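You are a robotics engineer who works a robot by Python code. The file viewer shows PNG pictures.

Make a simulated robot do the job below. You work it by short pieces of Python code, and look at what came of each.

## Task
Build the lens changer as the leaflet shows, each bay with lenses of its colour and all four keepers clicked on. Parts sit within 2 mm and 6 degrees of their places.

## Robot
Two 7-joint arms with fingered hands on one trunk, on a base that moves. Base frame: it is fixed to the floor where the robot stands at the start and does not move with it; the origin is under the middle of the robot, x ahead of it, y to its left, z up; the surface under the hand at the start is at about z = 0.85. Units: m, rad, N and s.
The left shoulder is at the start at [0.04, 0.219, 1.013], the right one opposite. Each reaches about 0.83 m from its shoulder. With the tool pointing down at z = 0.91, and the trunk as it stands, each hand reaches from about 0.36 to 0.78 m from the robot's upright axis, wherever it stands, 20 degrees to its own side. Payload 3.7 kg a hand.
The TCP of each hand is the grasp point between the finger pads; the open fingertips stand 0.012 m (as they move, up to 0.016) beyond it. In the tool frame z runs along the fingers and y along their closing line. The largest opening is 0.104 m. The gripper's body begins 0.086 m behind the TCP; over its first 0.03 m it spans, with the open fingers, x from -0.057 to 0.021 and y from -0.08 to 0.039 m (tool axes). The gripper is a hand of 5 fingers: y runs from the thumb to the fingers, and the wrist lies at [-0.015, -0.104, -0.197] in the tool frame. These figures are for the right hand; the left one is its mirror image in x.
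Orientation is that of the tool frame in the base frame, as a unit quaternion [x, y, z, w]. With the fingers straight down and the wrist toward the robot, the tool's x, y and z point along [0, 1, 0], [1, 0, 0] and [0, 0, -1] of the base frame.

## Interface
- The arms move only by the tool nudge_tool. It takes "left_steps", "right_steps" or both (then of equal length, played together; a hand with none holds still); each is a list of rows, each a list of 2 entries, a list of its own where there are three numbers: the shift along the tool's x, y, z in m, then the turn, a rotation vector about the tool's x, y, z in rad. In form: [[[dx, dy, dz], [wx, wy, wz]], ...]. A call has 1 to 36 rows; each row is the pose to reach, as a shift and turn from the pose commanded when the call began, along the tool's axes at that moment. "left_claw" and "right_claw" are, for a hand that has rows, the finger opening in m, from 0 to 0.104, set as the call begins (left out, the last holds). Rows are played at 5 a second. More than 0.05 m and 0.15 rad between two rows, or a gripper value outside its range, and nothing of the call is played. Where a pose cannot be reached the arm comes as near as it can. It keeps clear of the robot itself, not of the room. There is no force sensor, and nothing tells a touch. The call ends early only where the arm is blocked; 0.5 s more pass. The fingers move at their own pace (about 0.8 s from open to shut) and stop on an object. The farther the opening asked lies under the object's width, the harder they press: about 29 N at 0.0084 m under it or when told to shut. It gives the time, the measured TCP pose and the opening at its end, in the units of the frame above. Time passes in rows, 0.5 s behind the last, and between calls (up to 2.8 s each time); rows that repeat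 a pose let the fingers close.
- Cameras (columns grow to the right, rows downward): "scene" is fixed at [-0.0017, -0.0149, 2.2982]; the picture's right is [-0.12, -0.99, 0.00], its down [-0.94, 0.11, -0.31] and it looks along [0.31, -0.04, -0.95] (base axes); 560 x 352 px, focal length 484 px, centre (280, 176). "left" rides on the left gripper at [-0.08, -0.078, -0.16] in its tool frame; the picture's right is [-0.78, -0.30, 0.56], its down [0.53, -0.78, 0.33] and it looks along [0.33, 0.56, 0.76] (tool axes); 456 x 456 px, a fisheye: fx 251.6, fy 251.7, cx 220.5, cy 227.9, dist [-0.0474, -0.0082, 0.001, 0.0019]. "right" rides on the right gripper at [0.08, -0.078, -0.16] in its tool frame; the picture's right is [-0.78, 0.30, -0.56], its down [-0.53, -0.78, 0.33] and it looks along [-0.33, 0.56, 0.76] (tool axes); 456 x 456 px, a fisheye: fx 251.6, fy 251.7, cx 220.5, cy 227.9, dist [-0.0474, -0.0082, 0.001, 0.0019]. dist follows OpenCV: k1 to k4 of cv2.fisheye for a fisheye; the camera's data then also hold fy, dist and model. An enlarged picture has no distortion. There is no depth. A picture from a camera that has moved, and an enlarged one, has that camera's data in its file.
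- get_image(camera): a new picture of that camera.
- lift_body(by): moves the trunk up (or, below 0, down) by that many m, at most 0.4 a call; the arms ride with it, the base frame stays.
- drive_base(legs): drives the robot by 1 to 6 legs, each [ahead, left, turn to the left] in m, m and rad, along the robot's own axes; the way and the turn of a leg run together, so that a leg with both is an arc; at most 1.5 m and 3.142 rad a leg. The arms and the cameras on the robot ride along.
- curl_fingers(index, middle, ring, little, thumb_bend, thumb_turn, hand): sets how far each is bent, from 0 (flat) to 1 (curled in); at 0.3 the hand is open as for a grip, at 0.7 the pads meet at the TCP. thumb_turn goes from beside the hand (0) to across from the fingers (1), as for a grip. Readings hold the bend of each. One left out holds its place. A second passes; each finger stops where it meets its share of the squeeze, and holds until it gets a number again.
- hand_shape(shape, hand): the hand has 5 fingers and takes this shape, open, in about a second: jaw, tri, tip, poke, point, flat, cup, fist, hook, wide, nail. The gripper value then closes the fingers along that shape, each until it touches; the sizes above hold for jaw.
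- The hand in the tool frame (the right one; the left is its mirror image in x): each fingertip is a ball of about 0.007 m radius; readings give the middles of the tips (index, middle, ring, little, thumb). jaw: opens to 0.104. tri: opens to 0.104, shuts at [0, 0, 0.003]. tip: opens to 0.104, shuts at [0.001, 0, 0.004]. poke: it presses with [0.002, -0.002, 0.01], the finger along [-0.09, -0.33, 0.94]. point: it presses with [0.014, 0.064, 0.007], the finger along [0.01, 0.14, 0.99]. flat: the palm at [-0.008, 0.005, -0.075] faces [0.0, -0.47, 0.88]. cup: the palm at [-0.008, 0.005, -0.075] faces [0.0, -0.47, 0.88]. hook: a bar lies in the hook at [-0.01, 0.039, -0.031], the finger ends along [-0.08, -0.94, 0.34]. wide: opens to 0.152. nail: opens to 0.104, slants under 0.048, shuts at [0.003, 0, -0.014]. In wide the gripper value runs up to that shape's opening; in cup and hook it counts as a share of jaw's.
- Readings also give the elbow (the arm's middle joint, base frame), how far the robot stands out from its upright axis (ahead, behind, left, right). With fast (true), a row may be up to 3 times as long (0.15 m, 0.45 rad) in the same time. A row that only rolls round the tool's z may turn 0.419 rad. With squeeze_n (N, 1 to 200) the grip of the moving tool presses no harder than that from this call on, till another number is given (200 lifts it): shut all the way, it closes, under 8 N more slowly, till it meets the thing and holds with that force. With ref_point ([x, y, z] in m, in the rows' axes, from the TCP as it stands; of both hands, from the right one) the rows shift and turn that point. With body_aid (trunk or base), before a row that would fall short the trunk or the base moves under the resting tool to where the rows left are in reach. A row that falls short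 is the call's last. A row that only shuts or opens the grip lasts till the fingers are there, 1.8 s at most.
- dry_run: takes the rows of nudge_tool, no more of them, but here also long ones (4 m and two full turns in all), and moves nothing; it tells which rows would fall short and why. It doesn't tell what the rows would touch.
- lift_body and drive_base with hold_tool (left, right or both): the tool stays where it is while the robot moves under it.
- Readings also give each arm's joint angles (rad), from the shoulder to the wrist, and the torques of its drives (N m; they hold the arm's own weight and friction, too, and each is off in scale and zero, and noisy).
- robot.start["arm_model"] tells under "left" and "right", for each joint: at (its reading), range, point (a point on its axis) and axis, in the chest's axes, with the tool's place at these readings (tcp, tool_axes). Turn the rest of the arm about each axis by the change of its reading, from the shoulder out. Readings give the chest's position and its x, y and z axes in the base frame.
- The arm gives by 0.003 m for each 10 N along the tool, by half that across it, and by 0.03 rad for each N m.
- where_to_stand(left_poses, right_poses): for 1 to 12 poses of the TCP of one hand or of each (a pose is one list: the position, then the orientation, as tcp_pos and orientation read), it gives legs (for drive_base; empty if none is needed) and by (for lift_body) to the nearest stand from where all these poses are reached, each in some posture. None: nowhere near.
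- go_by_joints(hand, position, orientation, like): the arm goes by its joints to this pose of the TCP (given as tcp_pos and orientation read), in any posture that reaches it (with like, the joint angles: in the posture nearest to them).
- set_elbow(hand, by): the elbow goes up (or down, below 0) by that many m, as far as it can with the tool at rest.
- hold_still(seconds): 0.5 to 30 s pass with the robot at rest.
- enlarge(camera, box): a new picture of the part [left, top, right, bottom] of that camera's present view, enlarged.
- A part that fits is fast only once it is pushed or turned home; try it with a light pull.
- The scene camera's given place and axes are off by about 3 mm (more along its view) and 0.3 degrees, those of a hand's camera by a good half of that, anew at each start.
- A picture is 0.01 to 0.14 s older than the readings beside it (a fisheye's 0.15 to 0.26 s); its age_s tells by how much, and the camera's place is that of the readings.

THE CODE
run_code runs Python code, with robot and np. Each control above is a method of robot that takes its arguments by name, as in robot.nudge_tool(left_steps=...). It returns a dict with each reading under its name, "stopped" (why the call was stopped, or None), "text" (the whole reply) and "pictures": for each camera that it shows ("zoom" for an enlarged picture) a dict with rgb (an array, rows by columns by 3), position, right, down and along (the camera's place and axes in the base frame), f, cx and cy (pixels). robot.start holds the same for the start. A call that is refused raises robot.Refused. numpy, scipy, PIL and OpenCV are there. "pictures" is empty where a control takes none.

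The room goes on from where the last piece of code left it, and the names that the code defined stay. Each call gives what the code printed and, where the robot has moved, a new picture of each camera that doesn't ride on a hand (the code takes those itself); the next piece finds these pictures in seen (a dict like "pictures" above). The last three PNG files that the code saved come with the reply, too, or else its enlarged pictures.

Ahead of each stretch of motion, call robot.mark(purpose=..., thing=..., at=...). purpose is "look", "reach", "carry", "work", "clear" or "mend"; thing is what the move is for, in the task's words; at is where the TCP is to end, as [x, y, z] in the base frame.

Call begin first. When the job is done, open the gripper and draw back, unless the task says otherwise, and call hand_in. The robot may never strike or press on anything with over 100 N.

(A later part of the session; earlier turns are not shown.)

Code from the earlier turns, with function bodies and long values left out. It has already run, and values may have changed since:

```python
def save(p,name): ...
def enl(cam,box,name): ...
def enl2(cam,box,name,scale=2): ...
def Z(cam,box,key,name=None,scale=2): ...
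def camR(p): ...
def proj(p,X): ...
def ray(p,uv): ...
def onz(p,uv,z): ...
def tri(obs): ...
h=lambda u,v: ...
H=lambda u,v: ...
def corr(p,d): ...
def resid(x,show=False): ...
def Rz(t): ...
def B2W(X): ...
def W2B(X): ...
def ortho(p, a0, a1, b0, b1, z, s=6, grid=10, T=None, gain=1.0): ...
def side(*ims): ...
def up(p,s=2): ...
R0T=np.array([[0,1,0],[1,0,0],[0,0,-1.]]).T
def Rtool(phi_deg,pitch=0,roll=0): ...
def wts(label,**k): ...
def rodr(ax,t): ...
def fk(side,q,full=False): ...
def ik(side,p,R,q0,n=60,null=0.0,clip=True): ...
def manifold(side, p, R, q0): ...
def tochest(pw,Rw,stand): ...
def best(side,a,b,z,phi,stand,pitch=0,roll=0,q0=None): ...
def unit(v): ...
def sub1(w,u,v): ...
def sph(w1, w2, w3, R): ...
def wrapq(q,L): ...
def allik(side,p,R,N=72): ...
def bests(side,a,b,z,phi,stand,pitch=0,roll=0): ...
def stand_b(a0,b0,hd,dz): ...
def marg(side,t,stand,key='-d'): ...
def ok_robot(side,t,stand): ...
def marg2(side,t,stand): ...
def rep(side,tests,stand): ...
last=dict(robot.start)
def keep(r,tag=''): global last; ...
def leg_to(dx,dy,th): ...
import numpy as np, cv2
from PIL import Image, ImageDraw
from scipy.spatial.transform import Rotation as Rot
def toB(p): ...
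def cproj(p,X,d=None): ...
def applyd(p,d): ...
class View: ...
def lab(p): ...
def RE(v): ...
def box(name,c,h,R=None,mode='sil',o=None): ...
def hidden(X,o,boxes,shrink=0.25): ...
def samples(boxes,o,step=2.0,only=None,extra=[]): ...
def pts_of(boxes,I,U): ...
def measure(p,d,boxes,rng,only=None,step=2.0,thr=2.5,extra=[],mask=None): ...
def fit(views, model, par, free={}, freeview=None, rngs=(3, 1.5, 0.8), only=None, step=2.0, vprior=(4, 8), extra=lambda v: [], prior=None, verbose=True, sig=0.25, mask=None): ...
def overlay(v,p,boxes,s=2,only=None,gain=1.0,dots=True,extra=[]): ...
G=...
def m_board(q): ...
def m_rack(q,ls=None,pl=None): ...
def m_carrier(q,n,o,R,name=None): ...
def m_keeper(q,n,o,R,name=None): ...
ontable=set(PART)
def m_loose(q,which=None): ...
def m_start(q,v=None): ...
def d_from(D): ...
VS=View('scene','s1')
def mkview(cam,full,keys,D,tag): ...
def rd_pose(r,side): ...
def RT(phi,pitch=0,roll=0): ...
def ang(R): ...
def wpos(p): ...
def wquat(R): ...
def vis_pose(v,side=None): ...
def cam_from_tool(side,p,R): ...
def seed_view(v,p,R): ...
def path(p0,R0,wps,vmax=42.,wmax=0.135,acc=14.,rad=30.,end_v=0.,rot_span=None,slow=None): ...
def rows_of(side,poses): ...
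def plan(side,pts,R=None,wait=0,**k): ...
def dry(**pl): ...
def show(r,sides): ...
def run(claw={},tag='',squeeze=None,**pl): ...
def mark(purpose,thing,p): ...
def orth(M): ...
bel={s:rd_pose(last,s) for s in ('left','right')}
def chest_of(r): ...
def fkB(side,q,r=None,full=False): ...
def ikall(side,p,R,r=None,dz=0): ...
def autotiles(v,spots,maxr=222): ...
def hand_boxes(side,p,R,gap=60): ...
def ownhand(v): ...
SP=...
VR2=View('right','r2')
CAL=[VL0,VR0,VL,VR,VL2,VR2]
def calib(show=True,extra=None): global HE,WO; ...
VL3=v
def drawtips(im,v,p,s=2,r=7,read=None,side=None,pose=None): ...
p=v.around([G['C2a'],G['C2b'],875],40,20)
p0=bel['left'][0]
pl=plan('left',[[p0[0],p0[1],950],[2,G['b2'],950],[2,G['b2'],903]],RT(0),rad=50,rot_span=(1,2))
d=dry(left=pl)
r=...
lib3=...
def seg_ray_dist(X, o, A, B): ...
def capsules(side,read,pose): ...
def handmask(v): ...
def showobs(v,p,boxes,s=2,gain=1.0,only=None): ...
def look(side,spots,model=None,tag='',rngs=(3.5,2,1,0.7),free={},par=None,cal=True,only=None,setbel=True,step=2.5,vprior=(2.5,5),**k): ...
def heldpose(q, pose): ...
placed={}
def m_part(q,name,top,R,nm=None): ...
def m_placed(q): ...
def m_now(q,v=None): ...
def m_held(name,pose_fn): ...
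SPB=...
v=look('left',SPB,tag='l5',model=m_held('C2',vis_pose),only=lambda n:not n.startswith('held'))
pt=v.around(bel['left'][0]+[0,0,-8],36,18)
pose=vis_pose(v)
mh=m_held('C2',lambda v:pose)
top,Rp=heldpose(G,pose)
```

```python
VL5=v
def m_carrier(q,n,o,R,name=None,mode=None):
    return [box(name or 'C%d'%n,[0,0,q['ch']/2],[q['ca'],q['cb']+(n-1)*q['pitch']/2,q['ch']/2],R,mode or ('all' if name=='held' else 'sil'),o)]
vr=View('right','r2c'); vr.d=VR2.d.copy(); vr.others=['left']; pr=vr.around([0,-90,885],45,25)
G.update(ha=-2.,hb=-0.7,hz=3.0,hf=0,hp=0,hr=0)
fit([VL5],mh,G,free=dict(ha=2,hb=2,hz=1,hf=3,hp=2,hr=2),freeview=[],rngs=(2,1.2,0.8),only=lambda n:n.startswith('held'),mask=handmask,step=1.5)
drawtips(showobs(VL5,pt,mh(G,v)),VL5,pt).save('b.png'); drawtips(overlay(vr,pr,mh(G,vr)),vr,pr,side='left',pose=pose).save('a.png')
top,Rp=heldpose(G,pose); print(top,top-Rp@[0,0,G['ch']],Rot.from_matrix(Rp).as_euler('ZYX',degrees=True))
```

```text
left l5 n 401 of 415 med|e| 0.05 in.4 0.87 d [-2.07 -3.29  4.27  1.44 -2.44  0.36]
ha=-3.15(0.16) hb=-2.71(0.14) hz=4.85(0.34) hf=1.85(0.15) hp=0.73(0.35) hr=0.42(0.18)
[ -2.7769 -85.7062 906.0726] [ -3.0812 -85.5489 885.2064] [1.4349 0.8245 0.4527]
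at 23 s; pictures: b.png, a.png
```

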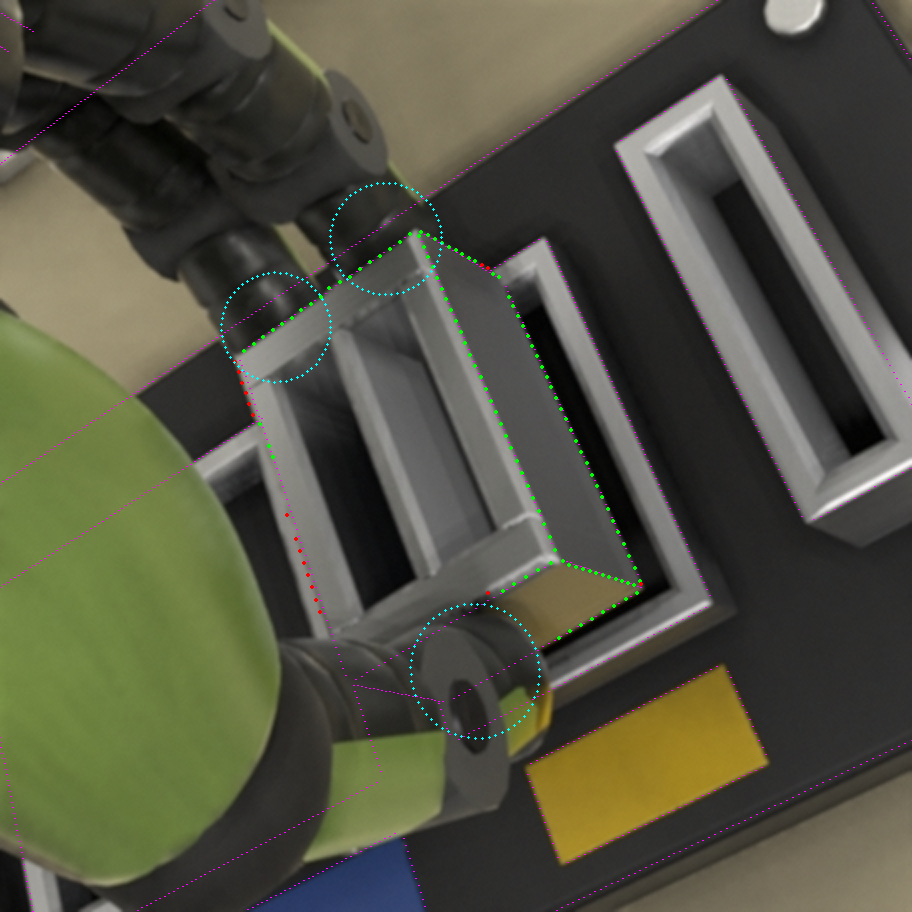

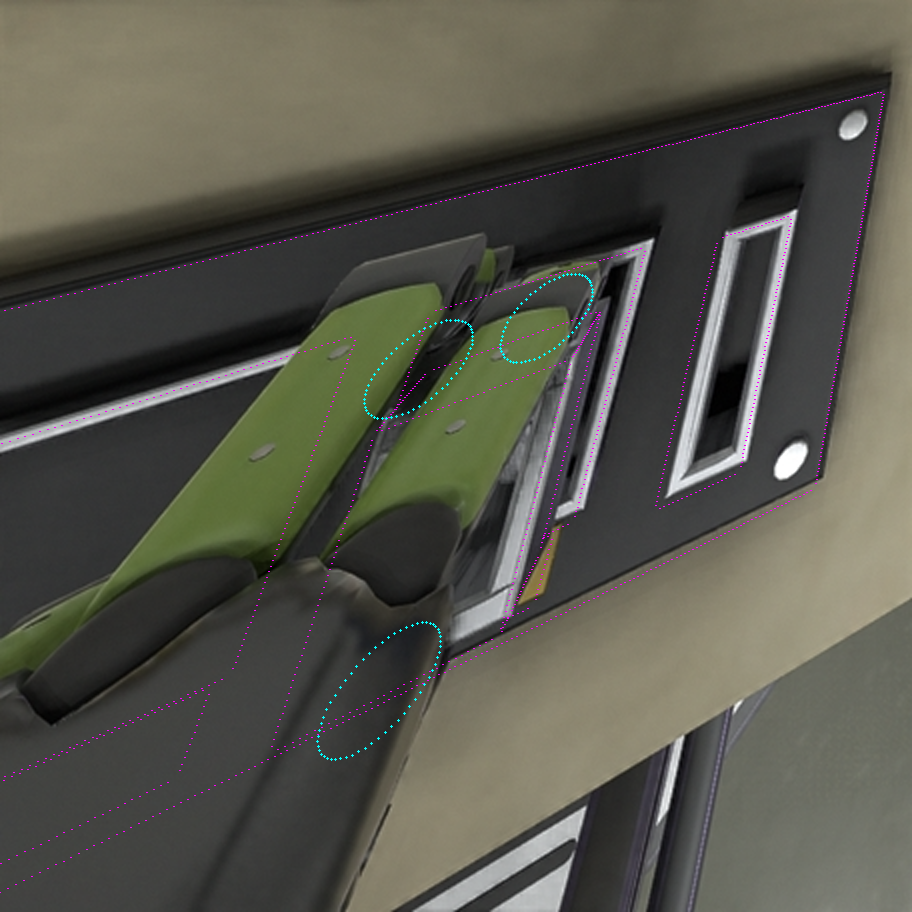

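```python
autotiles(vr,[([0,-125,875],35),([175,-130,880],70),([168,-248,865],40),([93,-287,865],35),([-13,-268,865],40),([375,-116,865],45),([360,-250,865],75)])
fit([vr],mh,G,rngs=(3,1.5,0.8),only=lambda n:not n.startswith('held'),mask=handmask)
print(vis_pose(vr)[0])
Gt=dict(G)
fit([VL5,vr],mh,Gt,free=dict(ha=2,hb=2,hz=2,hf=3,hp=2,hr=2,ca=.3,cb=.3,ch=.5),freeview=[],rngs=(1.5,1.0,0.8),only=lambda n:n.startswith('held'),mask=handmask,step=1.5)
showobs(VL5,pt,mh(Gt,v)).save('b.png'); showobs(vr,pr,mh(Gt,vr)).save('a.png')
top,Rp=heldpose(Gt,pose); print(top,top-Rp@[0,0,Gt['ch']],Rot.from_matrix(Rp).as_euler('ZYX',degrees=True))
```

```text
right r2c n 1261 of 1374 med|e| 0.12 in.4 0.95 d [ 1.94  0.74 -1.13 -0.21 -2.03  1.7 ]
[ 170.1601 -249.6251 1041.5324]
left l5 n 381 of 399 med|e| 0.05 in.4 0.97 d [-2.07 -3.29  4.27  1.44 -2.44  0.36]
right r2c n 89 of 92 med|e| 0.14 in.4 0.90 d [ 1.94  0.74 -1.13 -0.21 -2.03  1.7 ]
ha=-2.41(0.10) hb=-1.60(0.12) hz=3.27(0.22) hf=1.91(0.14) hp=0.90(0.34) hr=0.08(0.26) ca=22.01(0.08) cb=9.11(0.07) ch=20.71(0.26)
[ -2.0331 -84.6063 904.4829] [ -2.3924 -84.5734 883.7777] [1.4912 0.9914 0.117 ]
at 23 s; pictures: b.png, a.png
```

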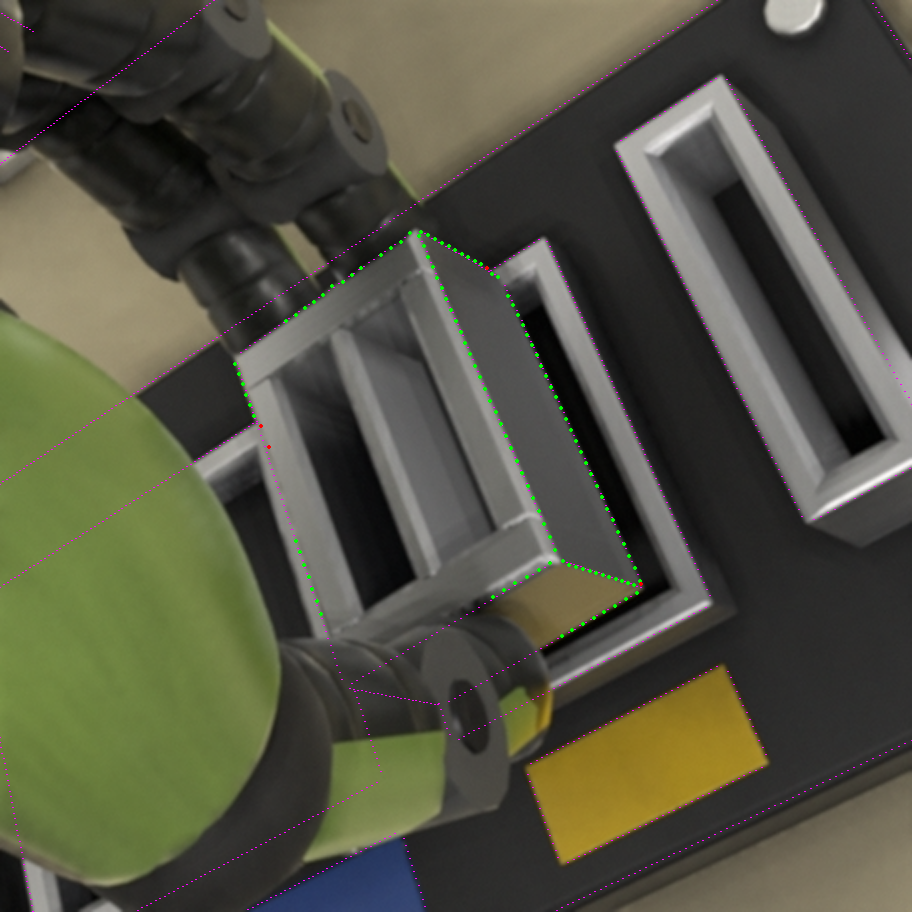

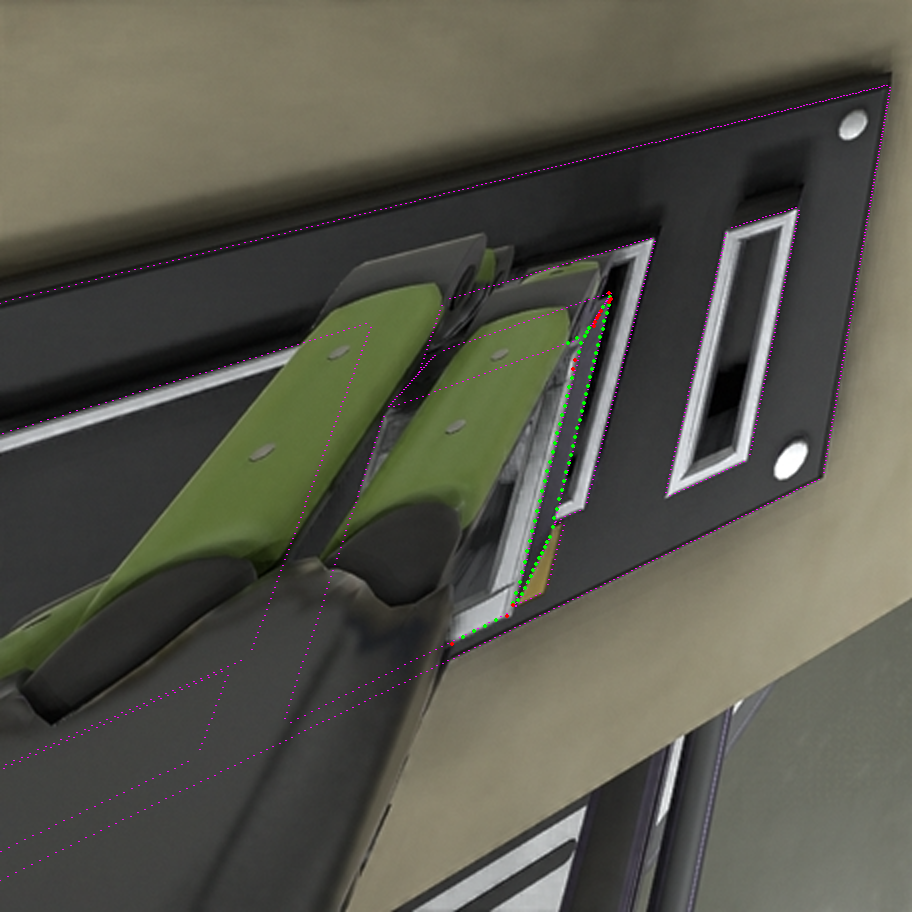

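```python
G.update({k:Gt[k] for k in ['ha','hb','hz','hf','hp','hr']}); G.update(ca=21.95,cb=9.0,ch=20.7)
def tool_for(q,top,Rp=np.eye(3)):
    F=Rp@RE([q['hf'],q['hp'],q['hr']]).T; return np.array(top,float)-F@np.array([q['ha'],q['hb'],q['hz']]),F@R0T
def report(q,pose,h):
    top,Rp=heldpose(q,pose); print('part top',top.round(2),'bottom',(top-Rp@[0,0,h]).round(2),'ypr',Rot.from_matrix(Rp).as_euler('ZYX',degrees=True).round(2)); return top,Rp
pT,RTt=tool_for(G,[0,G['b2'],877.5+G['ch']]); print(pT,ang(RTt))
r=run(left=plan('left',[pT],RTt,vmax=4,acc=3),tag='L rim bay2')
v=look('left',SPB[1:],tag='l6',model=m_held('C2',vis_pose),only=lambda n:not n.startswith('held'),rngs=(2,1,.7))
pt=v.around(bel['left'][0]+[0,0,-8],36,18); pose=vis_pose(v); mh=m_held('C2',lambda v:pose); report(G,pose,G['ch'])
Gt=dict(G); fit([v],mh,Gt,free=dict(ha=1,hb=1,hz=.2,hf=1,hp=1,hr=1),freeview=[],rngs=(1.5,0.8),only=lambda n:n.startswith('held'),mask=handmask,step=1.5); report(Gt,pose,G['ch'])
showobs(v,pt,mh(Gt,v)).save('b.png')
```

```text
[  2.5157 -83.0214 894.9718] [-1.91 -0.9  -0.05]
NOTE ["left joints allow a turn about the tool's z of: [3.84, -1.222]"]
left t 23.4 read [  2.2 -82.  894.3] [-1.85 -1.29 -0.07] bel [  2.5 -83.  895. ] [-1.91 -0.9  -0.05] gap 0.0357 q [ 1.99 -0.06 -1.6   1.96  1.32 -1.63  1.99] elb [ -12.  212. 1138.] chz 1.0131
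left l6 n 393 of 758 med|e| 0.15 in.4 0.85 d [-1.31 -0.98  6.   -0.15  7.64  4.06]
vis [  2.96 -81.5  896.39] [-1.68 -0.69 -0.3 ] vis-bel [0.44 1.52 1.42] [-0.24  0.22  0.23]
part top [  0.46 -83.01 899.63] bottom [  0.38 -83.1  878.93] ypr [ 0.23  0.22 -0.24]
left l6 n 395 of 427 med|e| 0.06 in.4 0.95 d [-1.31 -0.98  6.   -0.15  7.64  4.06]
ha=-2.41(0.10) hb=-1.81(0.08) hz=3.44(0.17) hf=2.02(0.16) hp=1.13(0.32) hr=0.09(0.18)
part top [  0.46 -83.22 899.81] bottom [  0.3  -83.3  879.11] ypr [ 0.34  0.45 -0.23]
at 23 s; pictures: scene, b.png
```

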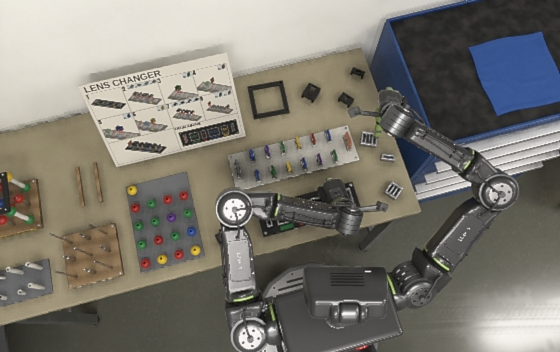

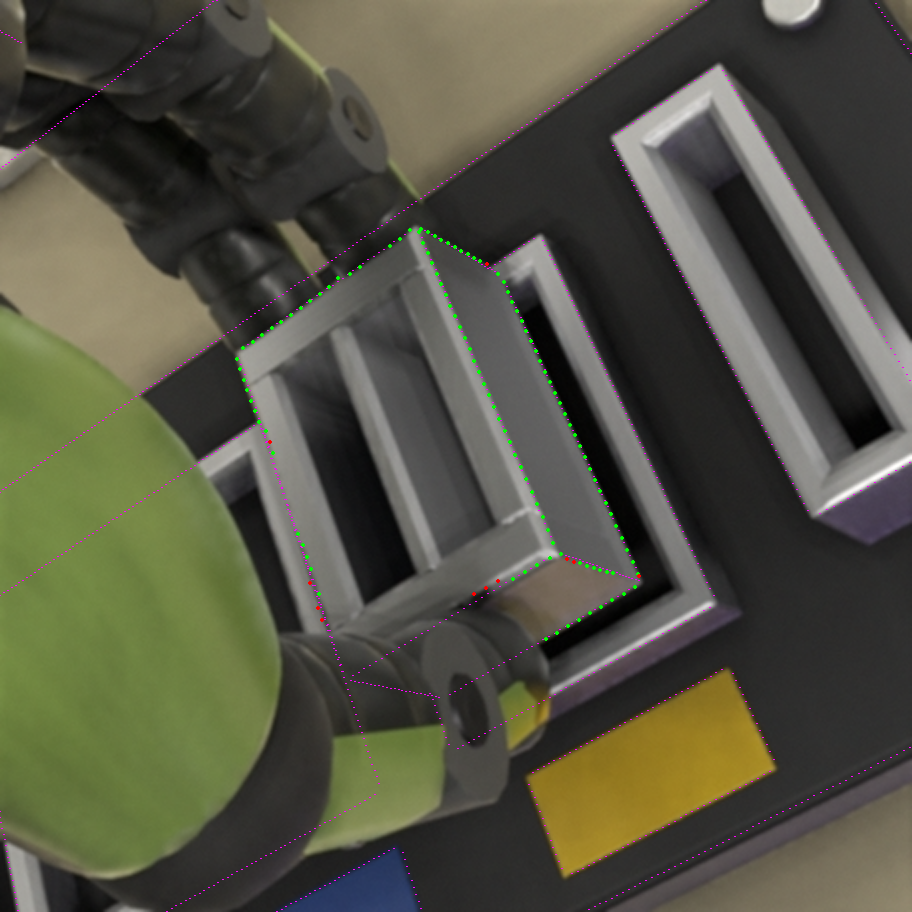

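```python
v.d=v.d0.copy(); 
fit([v],m_held('C2',vis_pose),G,rngs=(5,3,2,1.2,0.7),only=lambda n:not n.startswith('held'),mask=handmask,vprior=(2.5,8))
pose=vis_pose(v); print(pose[0],ang(pose[1])); mh=m_held('C2',lambda v:pose); report(G,pose,G['ch']); report(Gt,pose,G['ch'])
showobs(v,pt,mh(Gt,v)).save('b.png'); overlay(v,v.full,mh(Gt,v)).save('a.png')
```

```text
left l6 n 1032 of 1070 med|e| 0.12 in.4 0.94 d [-1.23 -1.67  5.03  3.01  5.17  9.03]
[  3.0473 -81.2532 895.8873] [-1.4  -0.82 -0.11]
part top [  0.55 -82.79 899.12] bottom [  0.52 -82.81 878.42] ypr [ 0.51  0.08 -0.06]
part top [  0.55 -83.   899.29] bottom [  0.44 -83.02 878.59] ypr [ 0.62  0.31 -0.05]
at 23 s; pictures: b.png, a.png
```

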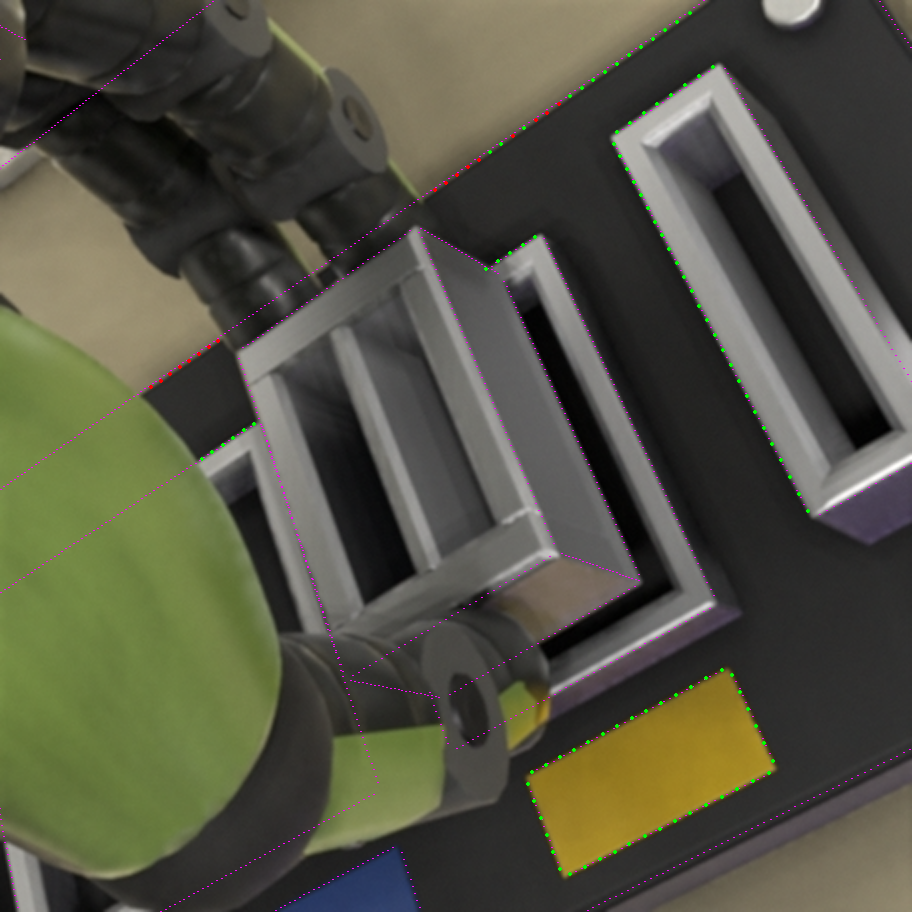

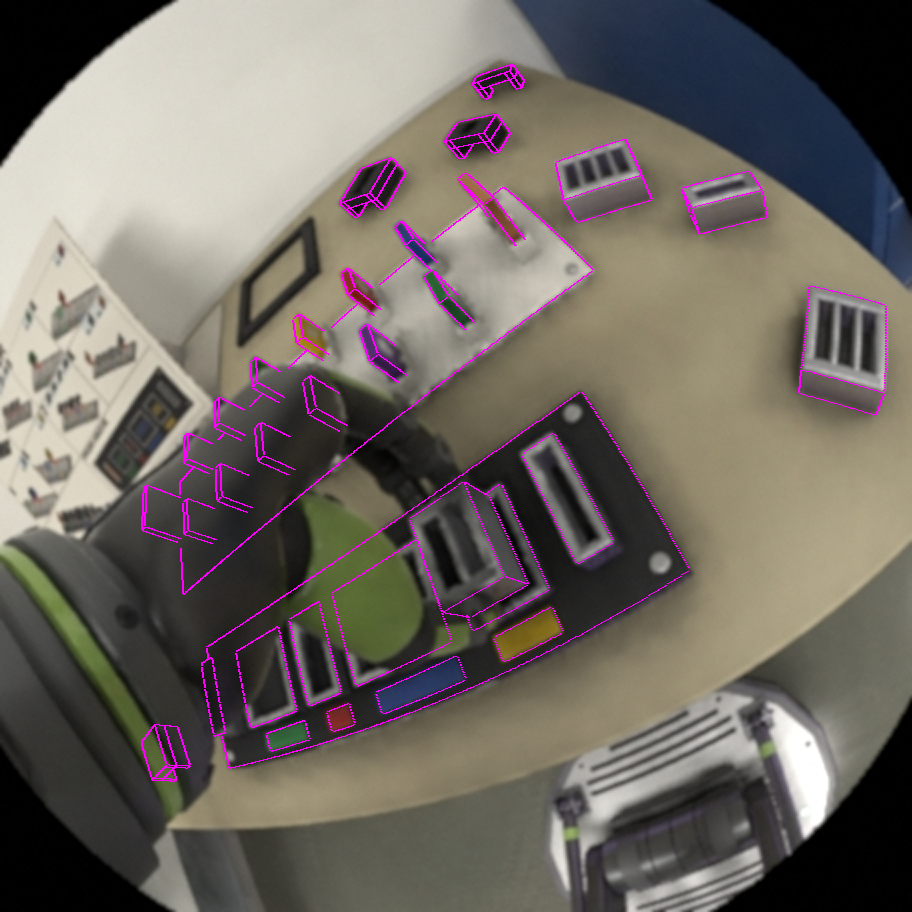

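```python
v6=v; print([t['age_s'] for t in v6.tiles],[t['position'].round(1) for t in v6.tiles][:3])
CAL=[c for c in CAL if c.tag not in('l3','l6')]
bel['left']=(pT,RTt)
v=look('left',SPB[1:],tag='l7',model=m_held('C2',vis_pose),only=lambda n:not n.startswith('held'),rngs=(5,3,2,1.2,.7),vprior=(2.5,8))
print([t['age_s'] for t in v.tiles],v.full['position'],v6.full['position'])
pt=v.around(bel['left'][0]+[0,0,-8],36,18); pose=vis_pose(v); mh=m_held('C2',lambda v:pose); report(G,pose,G['ch']);report(Gt,pose,G['ch'])
print(np.abs(v.full['rgb'].astype(float)-v6.full['rgb']).mean())
```

```text
[0.196, 0.196, 0.196, 0.196, 0.196, 0.196, 0.196] [array([ -81.2, -158.6, 1052.9]), array([ -81.2, -158.6, 1052.9]), array([ -81.2, -158.6, 1052.9])]
left l7 n 726 of 759 med|e| 0.12 in.4 0.94 d [-1.31 -1.64  4.87  3.07  4.72  8.88]
vis [  3.05 -81.22 895.76] [-1.4  -0.85 -0.11] vis-bel [0.53 1.8  0.79] [-0.05  0.06  0.5 ]
[0.196, 0.196, 0.196, 0.196, 0.196, 0.196] [ -81.2482 -158.5638 1052.9   ] [ -81.2482 -158.5638 1052.9   ]
part top [  0.55 -82.76 898.99] bottom [  0.53 -82.77 878.29] ypr [ 0.5   0.06 -0.05]
part top [  0.55 -82.96 899.17] bottom [  0.45 -82.98 878.47] ypr [ 0.61  0.28 -0.05]
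3.3496155868472353
at 23 s; pictures: 229_zoom.png, 230_zoom.png, 231_zoom.png
```

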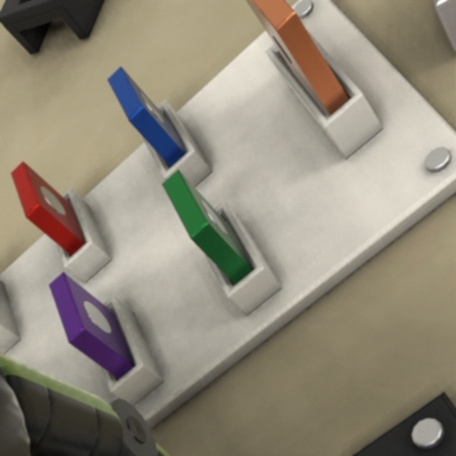

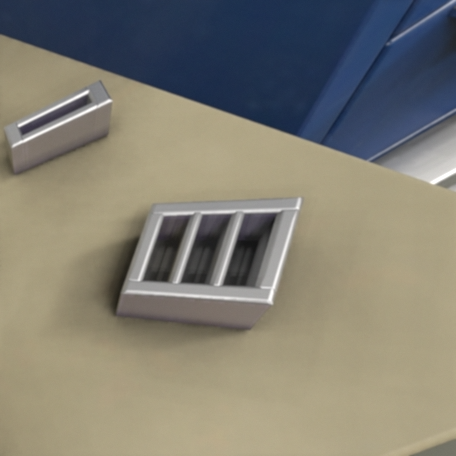

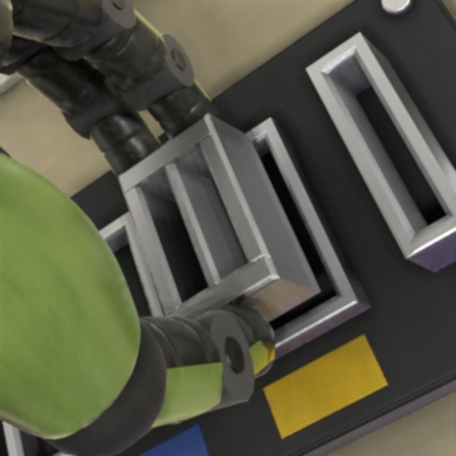

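```python
CAL=[c for c in CAL if c.tag not in('l7',)]
r=keep(robot.hold_still(seconds=0.5),'settle'); bel['left']=(pT,RTt); show(r,['left'])
v=look('left',SPB[1:],tag='l8',model=m_held('C2',vis_pose),only=lambda n:not n.startswith('held'),rngs=(5,3,2,1.2,.7),vprior=(2.5,8))
pt=v.around(bel['left'][0]+[0,0,-8],36,18); pose=vis_pose(v); mh=m_held('C2',lambda v:pose); report(G,pose,G['ch']);report(Gt,pose,G['ch'])
showobs(v,pt,mh(Gt,v),s=1).save('b.png')
```

```text
left t 23.9 read [  2.  -81.9 894.1] [-1.85 -1.29 -0.07] bel [  2.5 -83.  895. ] [-1.91 -0.9  -0.05] gap 0.0357 q [ 1.99 -0.06 -1.6   1.96  1.32 -1.63  1.99] elb [ -12.  212. 1138.] chz 1.0131
left l8 n 728 of 762 med|e| 0.13 in.4 0.95 d [-2.   -1.2   3.74  2.05 -2.32  3.02]
vis [  3.76 -81.31 895.02] [-1.73 -1.22 -0.15] vis-bel [1.25 1.72 0.05] [-0.1  -0.31  0.18]
part top [  1.24 -82.83 898.24] bottom [  1.35 -82.86 877.54] ypr [ 0.18 -0.31 -0.11]
part top [  1.23 -83.03 898.41] bottom [  1.26 -83.07 877.71] ypr [ 0.29 -0.09 -0.1 ]
at 24 s; pictures: scene, b.png
```

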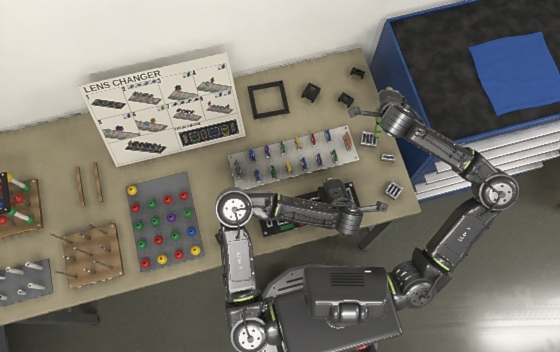

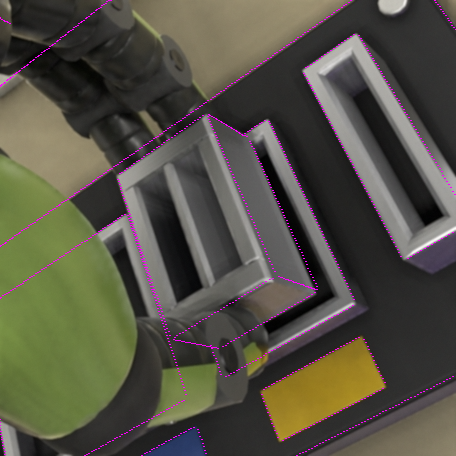

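```python
G.update({k:(G[k]+Gt[k])/2 for k in ['ha','hb','hz','hf','hp','hr']})
def plan(side,pts,R=None,wait=0,tail=1,**k):
    p0,R0=bel[side]; P_=[(p0,R0)]*wait+path(p0,R0,(pts,R0 if R is None else R),**k)
    if tail:
        pe,Re=P_[-1]; pp,Rp=P_[-2] if len(P_)>1 else (p0,R0)
        P_=P_[:-1]+[(pe+(pp-pe)*0.08,Re)]+[(pe,Re)]*tail
    return P_
pT,RTt=tool_for(G,[0,G['b2'],876.2+G['ch']]); print(pT,ang(RTt))
r=run(left=plan('left',[pT],bel['left'][1],vmax=4,acc=3),tag='L rim bay2')
v=look('left',SPB[1:],tag='l9',model=m_held('C2',vis_pose),only=lambda n:not n.startswith('held'),rngs=(5,3,2,1.2,.7),vprior=(2.5,8))
pose=vis_pose(v); report(G,pose,G['ch'])
pt=v.around(bel['left'][0]+[0,0,-8],36,18);showobs(v,pt,m_held('C2',vis_pose)(G,v),s=1).save('b.png')
```

```text
[  2.5253 -82.9211 893.591 ] [-1.96 -1.02 -0.05]
NOTE ["left joints allow a turn about the tool's z of: [3.84, -1.222]"]
left t 24.6 read [  0.1 -84.8 892.2] [-2.02 -1.29 -0.07] bel [  2.5 -82.9 893.6] [-1.73 -1.22 -0.15] gap 0.0357 q [ 1.99 -0.07 -1.6   1.95  1.32 -1.63  1.99] elb [ -13.  208. 1141.] chz 1.0131
left l9 n 728 of 763 med|e| 0.13 in.4 0.95 d [-1.27  0.75  3.08  1.37 -1.65  3.26]
vis [  2.35 -82.83 893.82] [-1.74 -1.24 -0.13] vis-bel [-0.18  0.09  0.23] [ 0.02 -0.02 -0.01]
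part top [ -0.19 -84.46 897.12] bottom [ -0.11 -84.49 876.42] ypr [ 0.22 -0.22 -0.09]
at 25 s; pictures: scene, b.png
```

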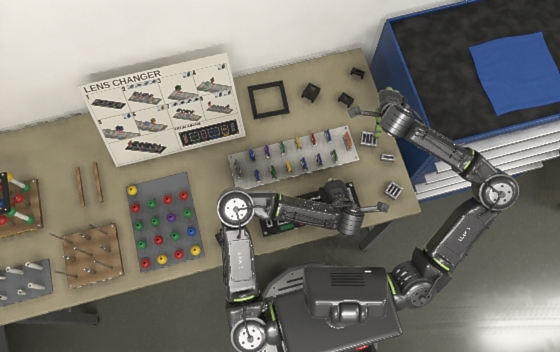

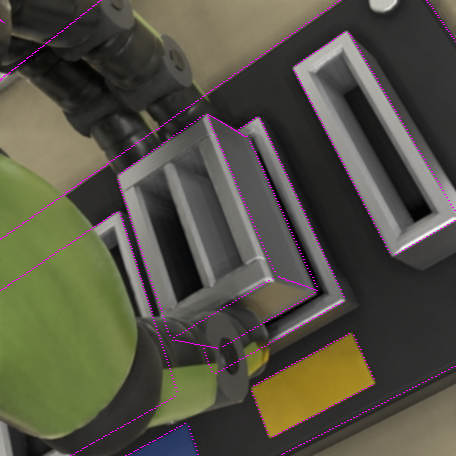

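```python
p0,R0_=bel['left']; pT=p0+np.array([0.1,-0.05,867.8-876.42])
tq0=np.array(last['left_joint torques'])
r=run(left=plan('left',[pT],vmax=3,acc=3),tag='L seat bay2'); print(np.array(r['left_joint torques'])-tq0,r['left_fingertips'])
v=look('left',SPB[1:],tag='l10',model=m_held('C2',vis_pose),only=lambda n:not n.startswith('held'),rngs=(5,3,2,1.2,.7),vprior=(2.5,8))
pt=v.around(bel['left'][0]+[0,0,-8],36,18); pose=vis_pose(v); mh=m_held('C2',lambda v:pose); report(G,pose,G['ch'])
Gt=dict(G); fit([v],mh,Gt,free=dict(ha=.5,hb=.5,hz=2,hf=1,hp=1,hr=1),freeview=[],rngs=(2,1.2,0.8),only=lambda n:n.startswith('held'),mask=handmask,step=1.5); report(Gt,pose,G['ch'])
showobs(v,pt,mh(Gt,v)).save('b.png')
```

```text
NOTE ["left joints allow a turn about the tool's z of: [3.84, -1.222]"]
left t 26.0 read [  0.3 -83.2 884.8] [-1.85 -1.21 -0.15] bel [  2.4 -82.9 885.2] [-1.74 -1.24 -0.13] gap 0.0358 q [ 1.97 -0.08 -1.62  1.96  1.31 -1.63  2.01] elb [ -10.  205. 1138.] chz 1.0131
[-0.21 -1.94  0.69  0.65  0.33  0.45  0.01] [[-0.0084, 0.0256, 0.0038], [0.0091, 0.024, 0.0037], [0.0246, -0.0039, -0.0662], [0.0369, -0.0045, -0.0714], [0.0, -0.0284, 0.0031]]
left l10 n 1186 of 1252 med|e| 0.20 in.4 0.73 d [-0.57 -2.55  4.38  3.95  1.41  3.86]
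vis [  2.37 -83.03 884.93] [-1.68 -1.1  -0.05] vis-bel [-0.08 -0.15 -0.27] [0.09 0.13 0.07]
part top [ -0.15 -84.66 888.24] bottom [ -0.12 -84.66 867.54] ypr [ 0.29 -0.09  0.  ]
left l10 n 273 of 285 med|e| 0.04 in.4 0.96 d [-0.57 -2.55  4.38  3.95  1.41  3.86]
ha=-2.58(0.27) hb=-1.87(0.23) hz=3.70(0.48) hf=2.20(0.20) hp=1.40(0.38) hr=0.97(0.40)
part top [ -0.33 -84.82 888.58] bottom [ -0.45 -84.5  867.88] ypr [0.52 0.3  0.88]
at 26 s; pictures: scene, b.png
```

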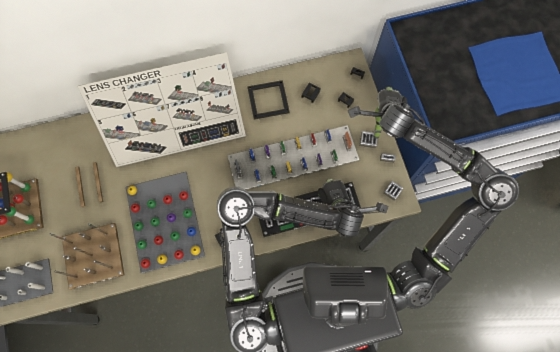

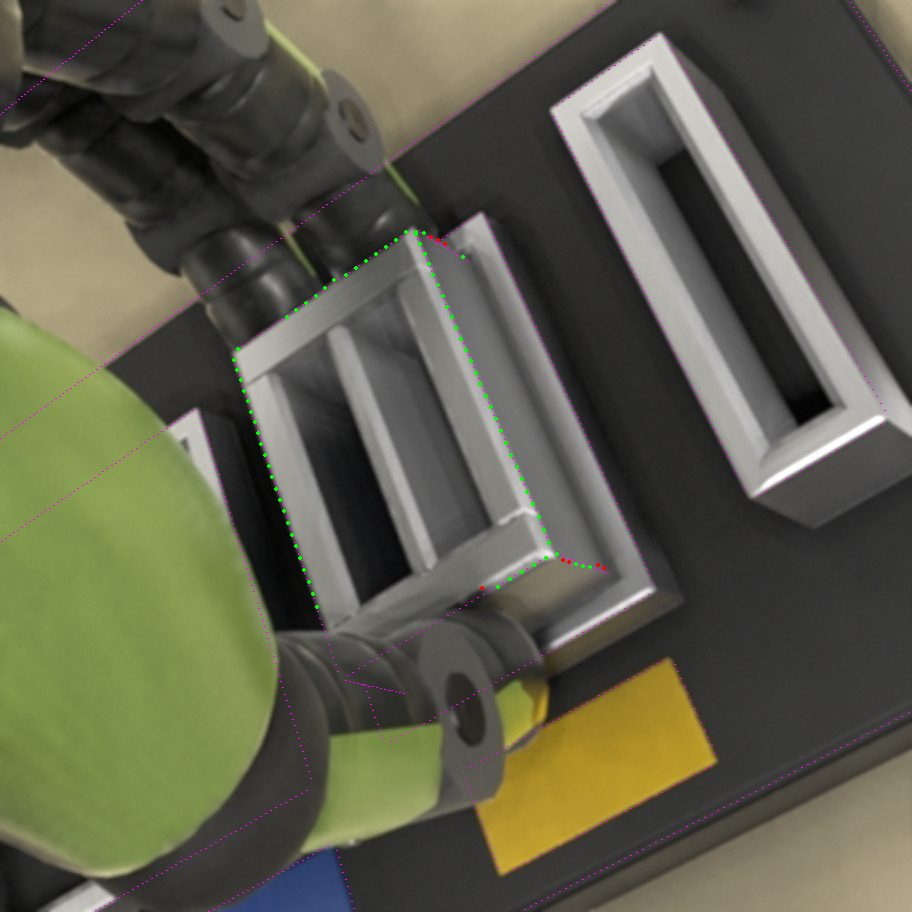

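```python
HL={k:G[k] for k in ['ha','hb','hz','hf','hp','hr']}
mark('clear','two-slot carrier',[-22,320,1065])
p0=bel['left'][0]
pl=plan('left',[[p0[0],p0[1],960],[-22,320,1065]],RT(-75),wait=1,rad=45,rot_span=(1,2),tail=0)
d=dry(left=pl)
assert d['text'].startswith('every')
r=run(left=pl,claw={'left':62},tag='L park')
placed['C2']=1; G.update(C2A=0,C2B=G['b2'],C2Z=G['zb']+G['ch'],C2F=0)
mark('reach','four-slot carrier',[G['C4a'],G['C4b'],873])
r=keep(robot.hand_shape(shape='tri',hand='right'),'shape'); print(r['right_fingertips'])
z0=r['chest position'][2]
r=keep(robot.lift_body(by=-0.11),'trunk'); dz=(r['chest position'][2]-z0)*1000; print(dz)
bel['right']=vis_pose(vr)
for s in bel: bel[s]=(bel[s][0]+[0,0,dz],bel[s][1])
show(r,['left','right']); print(r['stands out'],r['chest position'],r['chest axes'])
```

```text
dry: every row is in reach
left fingertips at the last pose, as now bent (base frame): [[0.277, 0.148, 1.059], [0.292, 0.155, 1.059], [0.295, 0.187, 1.129], [0.306, 0.193, 1.134], [0.263, 0.199, 1.06]]
NOTE ["left joints allow a turn about the tool's z of: [0.873, -3.316]"]
left t 31.7 read [ -23.   318.2 1064.2] [-75.11  -0.09  -0.14] bel [ -22.  320. 1065.] [-75.   0.   0.] gap 0.0634 q [ 1.81  1.27 -0.96  1.85  2.29 -1.76 -0.39] elb [-197.  546. 1049.] chz 1.0152
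[[0.0091, 0.0576, 0.0029], [-0.0094, 0.0587, 0.0041], [-0.0248, -0.007, -0.0518], [-0.0368, -0.0097, -0.0574], [-0.0004, -0.0592, 0.002]]
-110.30000000000007
left t 34.5 read [-22.5 318.2 953.3] [-75.11  -0.11  -0.02] bel [-22.  320.  954.7] [-75.   0.   0.] gap 0.0634 q [ 1.85  1.28 -1.02  1.85  2.3  -1.75 -0.41] elb [-203.  550.  945.] chz 0.9049
right t 34.5 read [ 168.4 -248.7  930.6] [-25.01   0.16  -0.02] bel [ 170.2 -249.6  931.2] [-24.9    0.13  -0.11] gap 0.1021 q [ 2.36  0.85 -1.91  1.71  1.5  -1.55  1.2 ] elb [-138. -409. 1060.] chz 0.9049
[0.578, 0.452, 0.589, 0.52] [0.0016, -0.1554, 0.9049] [[0.9901, 0.1405, -0.0004], [-0.1405, 0.9901, -0.0004], [0.0003, 0.0005, 1.0]]
at 34 s; pictures: scene
```

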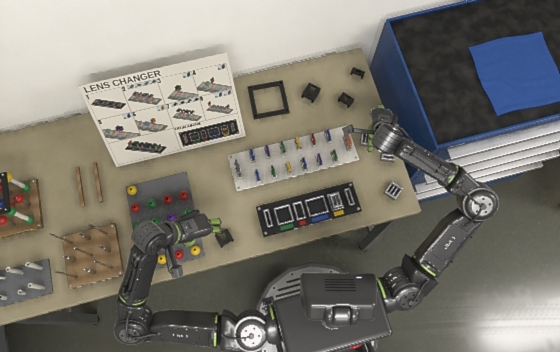

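```python
SP=[([0,100,875],50),([0,10,875],50),([0,-100,875],50),([175,130,880],70),([175,0,880],70),([175,-140,880],70),([168,-248,865],40),([93,-287,865],35),([-13,-268,865],40),([-21,268,865],40),([375,-116,865],45),([360,-250,865],75)]
RN=(5,3,2,1.2,.7)
vR=look('right',SP,tag='r3',rngs=RN,vprior=(2.5,8),free={'C4a':1,'C4b':1,'C4f':1})
vL=look('left',SP,tag='l11',rngs=RN,vprior=(2.5,8))
def sview(spots,tag='s'):
    v=View('scene',tag); v.d=VS.d.copy(); v.d0=v.d.copy(); v.others=['left','right']; autotiles(v,spots); return v
vS=sview([([0,-85,880],35)])
def m_carrier(q,n,o,R,name=None,mode=None):
    return [box(name or 'C%d'%n,[0,0,q['ch']/2],[q['ca'],q['cb']+(n-1)*q['pitch']/2,q['ch']/2],R,mode or ('all' if (name=='held') else 'top' if 'C%d'%n in placed else 'sil'),o)]
G.update(C2P=0,C2R=0)
fit([vL,vS,vR],m_now,G,free=dict(C2A=1,C2B=1,C2Z=2,C2F=1,C2P=1,C2R=1),freeview=[],only=lambda n:n=='C2',rngs=(1.5,.8),step=1.5,mask=handmask)
calib()
side(showobs(vS,vS.tiles[0],m_now(G),1),overlay(vL,vL.full,m_now(G),1)).save('a.png')
p=vR.around([G['C4a'],G['C4b'],895],60,35); drawtips(overlay(vR,p,m_now(G)),vR,p).save('b.png')
```

```text
right r3 n 825 of 945 med|e| 0.09 in.4 0.94 d [ 2.1  -0.55 -0.64 -2.45  0.56  0.08]
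C4a=168.66(0.12) C4b=-248.03(0.13) C4f=-25.67(0.31)
vis [ 169.56 -248.32  933.34] [-24.93   0.07  -0.14] vis-bel [-0.6   1.3   2.11] [-0.05 -0.04 -0.03]
left l11 n 3577 of 3888 med|e| 0.11 in.4 0.93 d [-0.84  2.06  4.65 -2.85 -1.71  1.89]
vis [-21.25 317.9  955.  ] [-75.    -0.07  -0.2 ] vis-bel [ 0.75 -2.1   0.3 ] [-0.12  0.18  0.  ]
left l11 n 201 of 201 med|e| 0.03 in.4 1.00 d [-0.84  2.06  4.65 -2.85 -1.71  1.89]
scene s n 91 of 92 med|e| 0.21 in.4 0.59 d [ 1.62 -0.38  6.59  5.55  4.84 -4.  ]
right r3 n 0 of 0 med|e| 0.00 in.4 0.00 d [ 2.1  -0.55 -0.64 -2.45  0.56  0.08]
C2A=-0.43(0.06) C2B=-84.89(0.10) C2Z=888.41(0.07) C2F=-0.38(0.25) C2P=0.18(0.19) C2R=-1.06(0.17)
l0 [ 0.4 -1.1 -0.8  0.3  1.8 -0.2] [ 1.4  0.5  0.8  0.5 -0.1 -0.2] [-1.2  1.2 -0.1 -1.9  0.6  0.5]
r0 [-0.3 -2.2  0.1  0.4  0.1 -1. ] [ 0.4  0.6 -0.9 -0.1  0.7 -0.6] [-1.3  0.8  0.5 -2.2 -0.6 -1.1]
l1 [-0.7  1.2 -0.4 -0.1 -0.2  0.1] [ 1.2  2.5  0.9 -0.8  0.3  1.8] [ 0.4  3.9  0.5 -2.5  1.8  1.3]
r1 [-1.   1.1  1.3 -2.8 -1.2  0.6] [-0.6  0.7  0.8 -2.1 -0.9  0.8] [-0.   4.2  1.9 -4.1 -1.9 -1.2]
l2 [-0.6  0.2 -0.5  0.2  0.7  1.9] [ 1.6  0.5  0.7  0.6  1.9 -0.7] [-0.2  1.9  0.7 -1.1  1.6  1. ]
r2 [-1.  -0.5  0.4  1.9  0.2  0.4] [-0.5 -1.1  0.1  2.1  0.  -0.6] [-0.8  1.7  2.3  0.5 -0.6 -0.8]
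l5 [-0.6 -0.8 -0.5 -0.4  1.8 -0.7] [ 0.6  1.8 -0.4  1.8  0.7  1.6] [-0.3  1.3  0.4 -1.7 -0.2 -0.3]
l8 [-0.1 -0.9 -0.3  1.3 -0.8  0.9] [ 0.7 -0.5  0.   1.1  0.5 -1. ] [ 0.  -0.4  0.7 -1.   0.  -1.3]
l9 [-0.6 -2.2 -1.   0.9 -0.4 -1.8] [ 0.1 -2.3  0.8  1.8 -0.1 -1.3] [-0.2 -1.8  0.8 -1.3 -0.3 -2. ]
l10 [-0.4 -0.4  0.5 -1.9 -1.2 -0.1] [-0.1  0.5 -0.5 -0.8 -3.2 -1.9] [ 0.2 -0.4  0.8 -3.6 -2.2  1.7]
r3 [ 0.4 -1.3 -1.5  2.3  0.8  0.8] [ 1.5 -0.5 -1.2  2.1 -1.1  1. ] [ 0.1  0.3  0.1 -1.4 -1.2  0.3]
l11 [-0.1 -0.8 -1.   0.5 -2.5  1.1] [ 0.1 -0.4 -0.7  1.8 -1.3  0. ] [-1.   0.3 -1.  -0.7  0.8  0.6]
[[ 1.1 -0.8  1.   0.2  0.4  1.9]
 [-0.8 -2.8 -2.8  2.1 -3.  -0. ]
 [ 0.1  2.   2.5  1.1  0.2 -0.8]]
[[0.5 0.6 1.4 0.4 0.4 1.3]
 [0.7 0.6 1.4 0.5 0.5 1.4]
 [0.7 0.7 1.4 0.7 0.6 1.4]]
at 34 s; pictures: a.png, b.png
```

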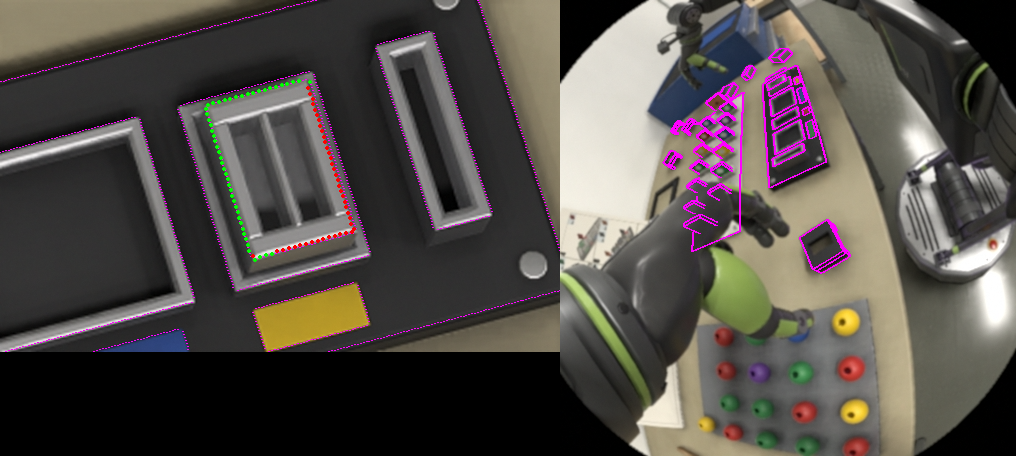

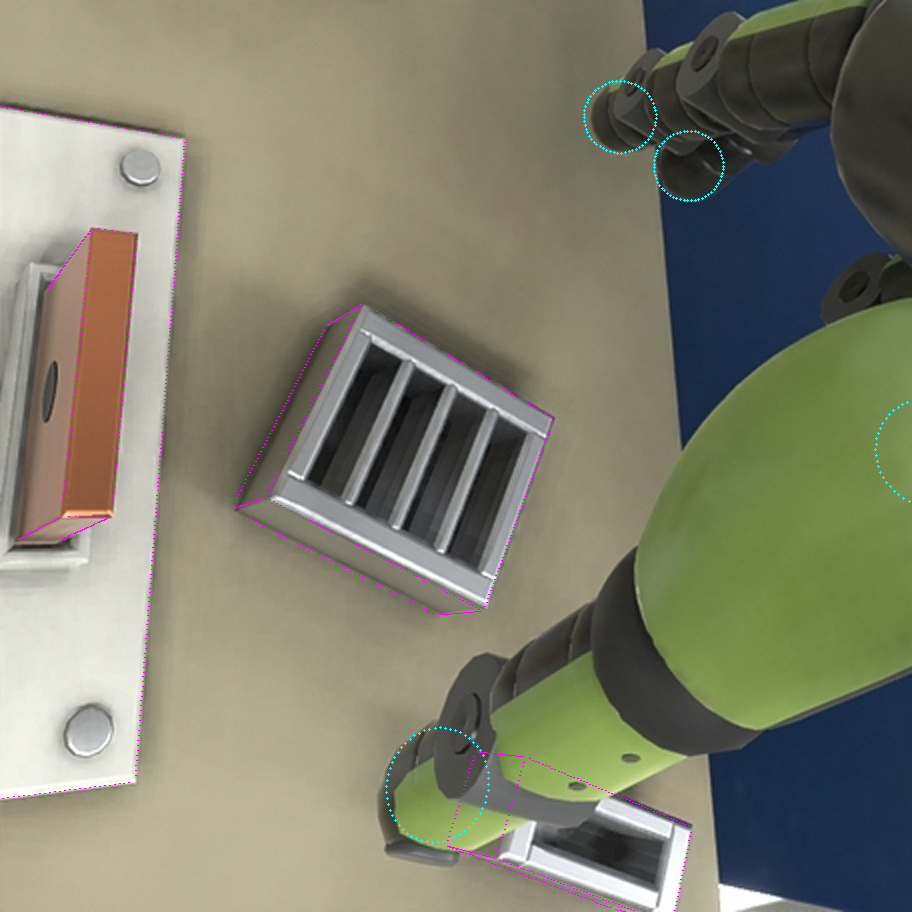

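```python
CAL=[c for c in CAL if c.tag not in('r3','l11')]
G.update(C2R=0,C2P=0,C2Z=888.2,C4f=-25.3)
bel['right']=(np.array([169.6,-248.5,931.5]),vis_pose(vR)[1])
R_=RT(G['C4f']); pg=np.array([G['C4a'],G['C4b'],872.9])+1.5*R_[:,1]
r=run(right=plan('right',[pg],R_,vmax=14,acc=7,tail=0),claw={'right':62},tag='R at C4')
r=run(right=[bel['right']],claw={'right':0},squeeze=20,tag='R grip C4'); print(r['right_fingertips'])
ontable.discard('C4')
def held_fit(v,name,h,free,extra_views=[],rngs=(2.5,1.5,0.8),half=36,q=None):
    q=G if q is None else q
    pose=vis_pose(v); pt=v.around(heldpose(q,pose)[0]-[0,0,h/2],half,h/2+6); mh=m_held(name,lambda v:pose)
    fit([v]+extra_views,mh,q,free=free,freeview=[],rngs=rngs,only=lambda n:n.startswith('held'),mask=handmask,step=1.5); report(q,pose,h)
    return pt,mh
G.update(ha=-2,hb=0,hz=2,hf=0,hp=0,hr=0)
v=look('right',[([175,-140,880],70),([210,-100,880],40),([168,-248,865],40),([93,-287,865],35),([375,-116,865],45),([360,-250,865],75)],tag='r4',rngs=RN,vprior=(2.5,8),model=m_held('C4',vis_pose),only=lambda n:not n.startswith('held'))
G['hz']=G['zt']+20.9-bel['right'][0][2]
pt,mh=held_fit(v,'C4',G['ch'],dict(ha=2,hb=2,hz=.3,hf=3,hp=1,hr=1),half=42)
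drawtips(showobs(v,pt,mh(G,v)),v,pt).save('b.png')
```

```text
NOTE ["right joints allow a turn about the tool's z of: [1.745, -2.618]"]
right t 36.6 read [ 167.7 -247.8  871.1] [-25.59   0.07  -0.09] bel [ 170.  -248.7  872.9] [-25.3   0.    0. ] gap 0.0618 q [ 2.27  0.91 -1.94  1.83  1.4  -1.48  1.31] elb [-136. -428. 1036.] chz 0.9048
NOTE ["right joints allow a turn about the tool's z of: [1.745, -2.618]"]
right t 38.3 read [ 168.6 -247.8  870.8] [-25.59   0.07  -0.09] bel [ 170.  -248.7  872.9] [-25.3   0.    0. ] gap 0.0363 q [ 2.27  0.91 -1.94  1.83  1.4  -1.48  1.31] elb [-136. -428. 1036.] chz 0.9048
[[0.0094, 0.0245, 0.0044], [-0.01, 0.0261, 0.0037], [-0.025, -0.0076, -0.06], [-0.036, -0.008, -0.0659], [0.0004, -0.028, 0.0024]]
right r4 n 893 of 989 med|e| 0.09 in.4 0.96 d [ 2.69 -0.5  -1.35 -0.19 -1.85  1.96]
vis [ 169.92 -248.07  872.25] [-25.38   0.15  -0.19] vis-bel [-0.1   0.61 -0.65] [-0.11  0.22 -0.08]
right r4 n 352 of 409 med|e| 0.14 in.4 0.79 d [ 2.69 -0.5  -1.35 -0.19 -1.85  1.96]
ha=-2.46(0.14) hb=-2.01(0.11) hz=2.51(0.26) hf=-0.23(0.14) hp=0.73(0.32) hr=0.13(0.22)
part top [ 166.84 -248.83  874.77] bottom [ 166.54 -248.71  854.07] ypr [-25.62   0.88  -0.07]
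at 38 s; pictures: scene, b.png
```

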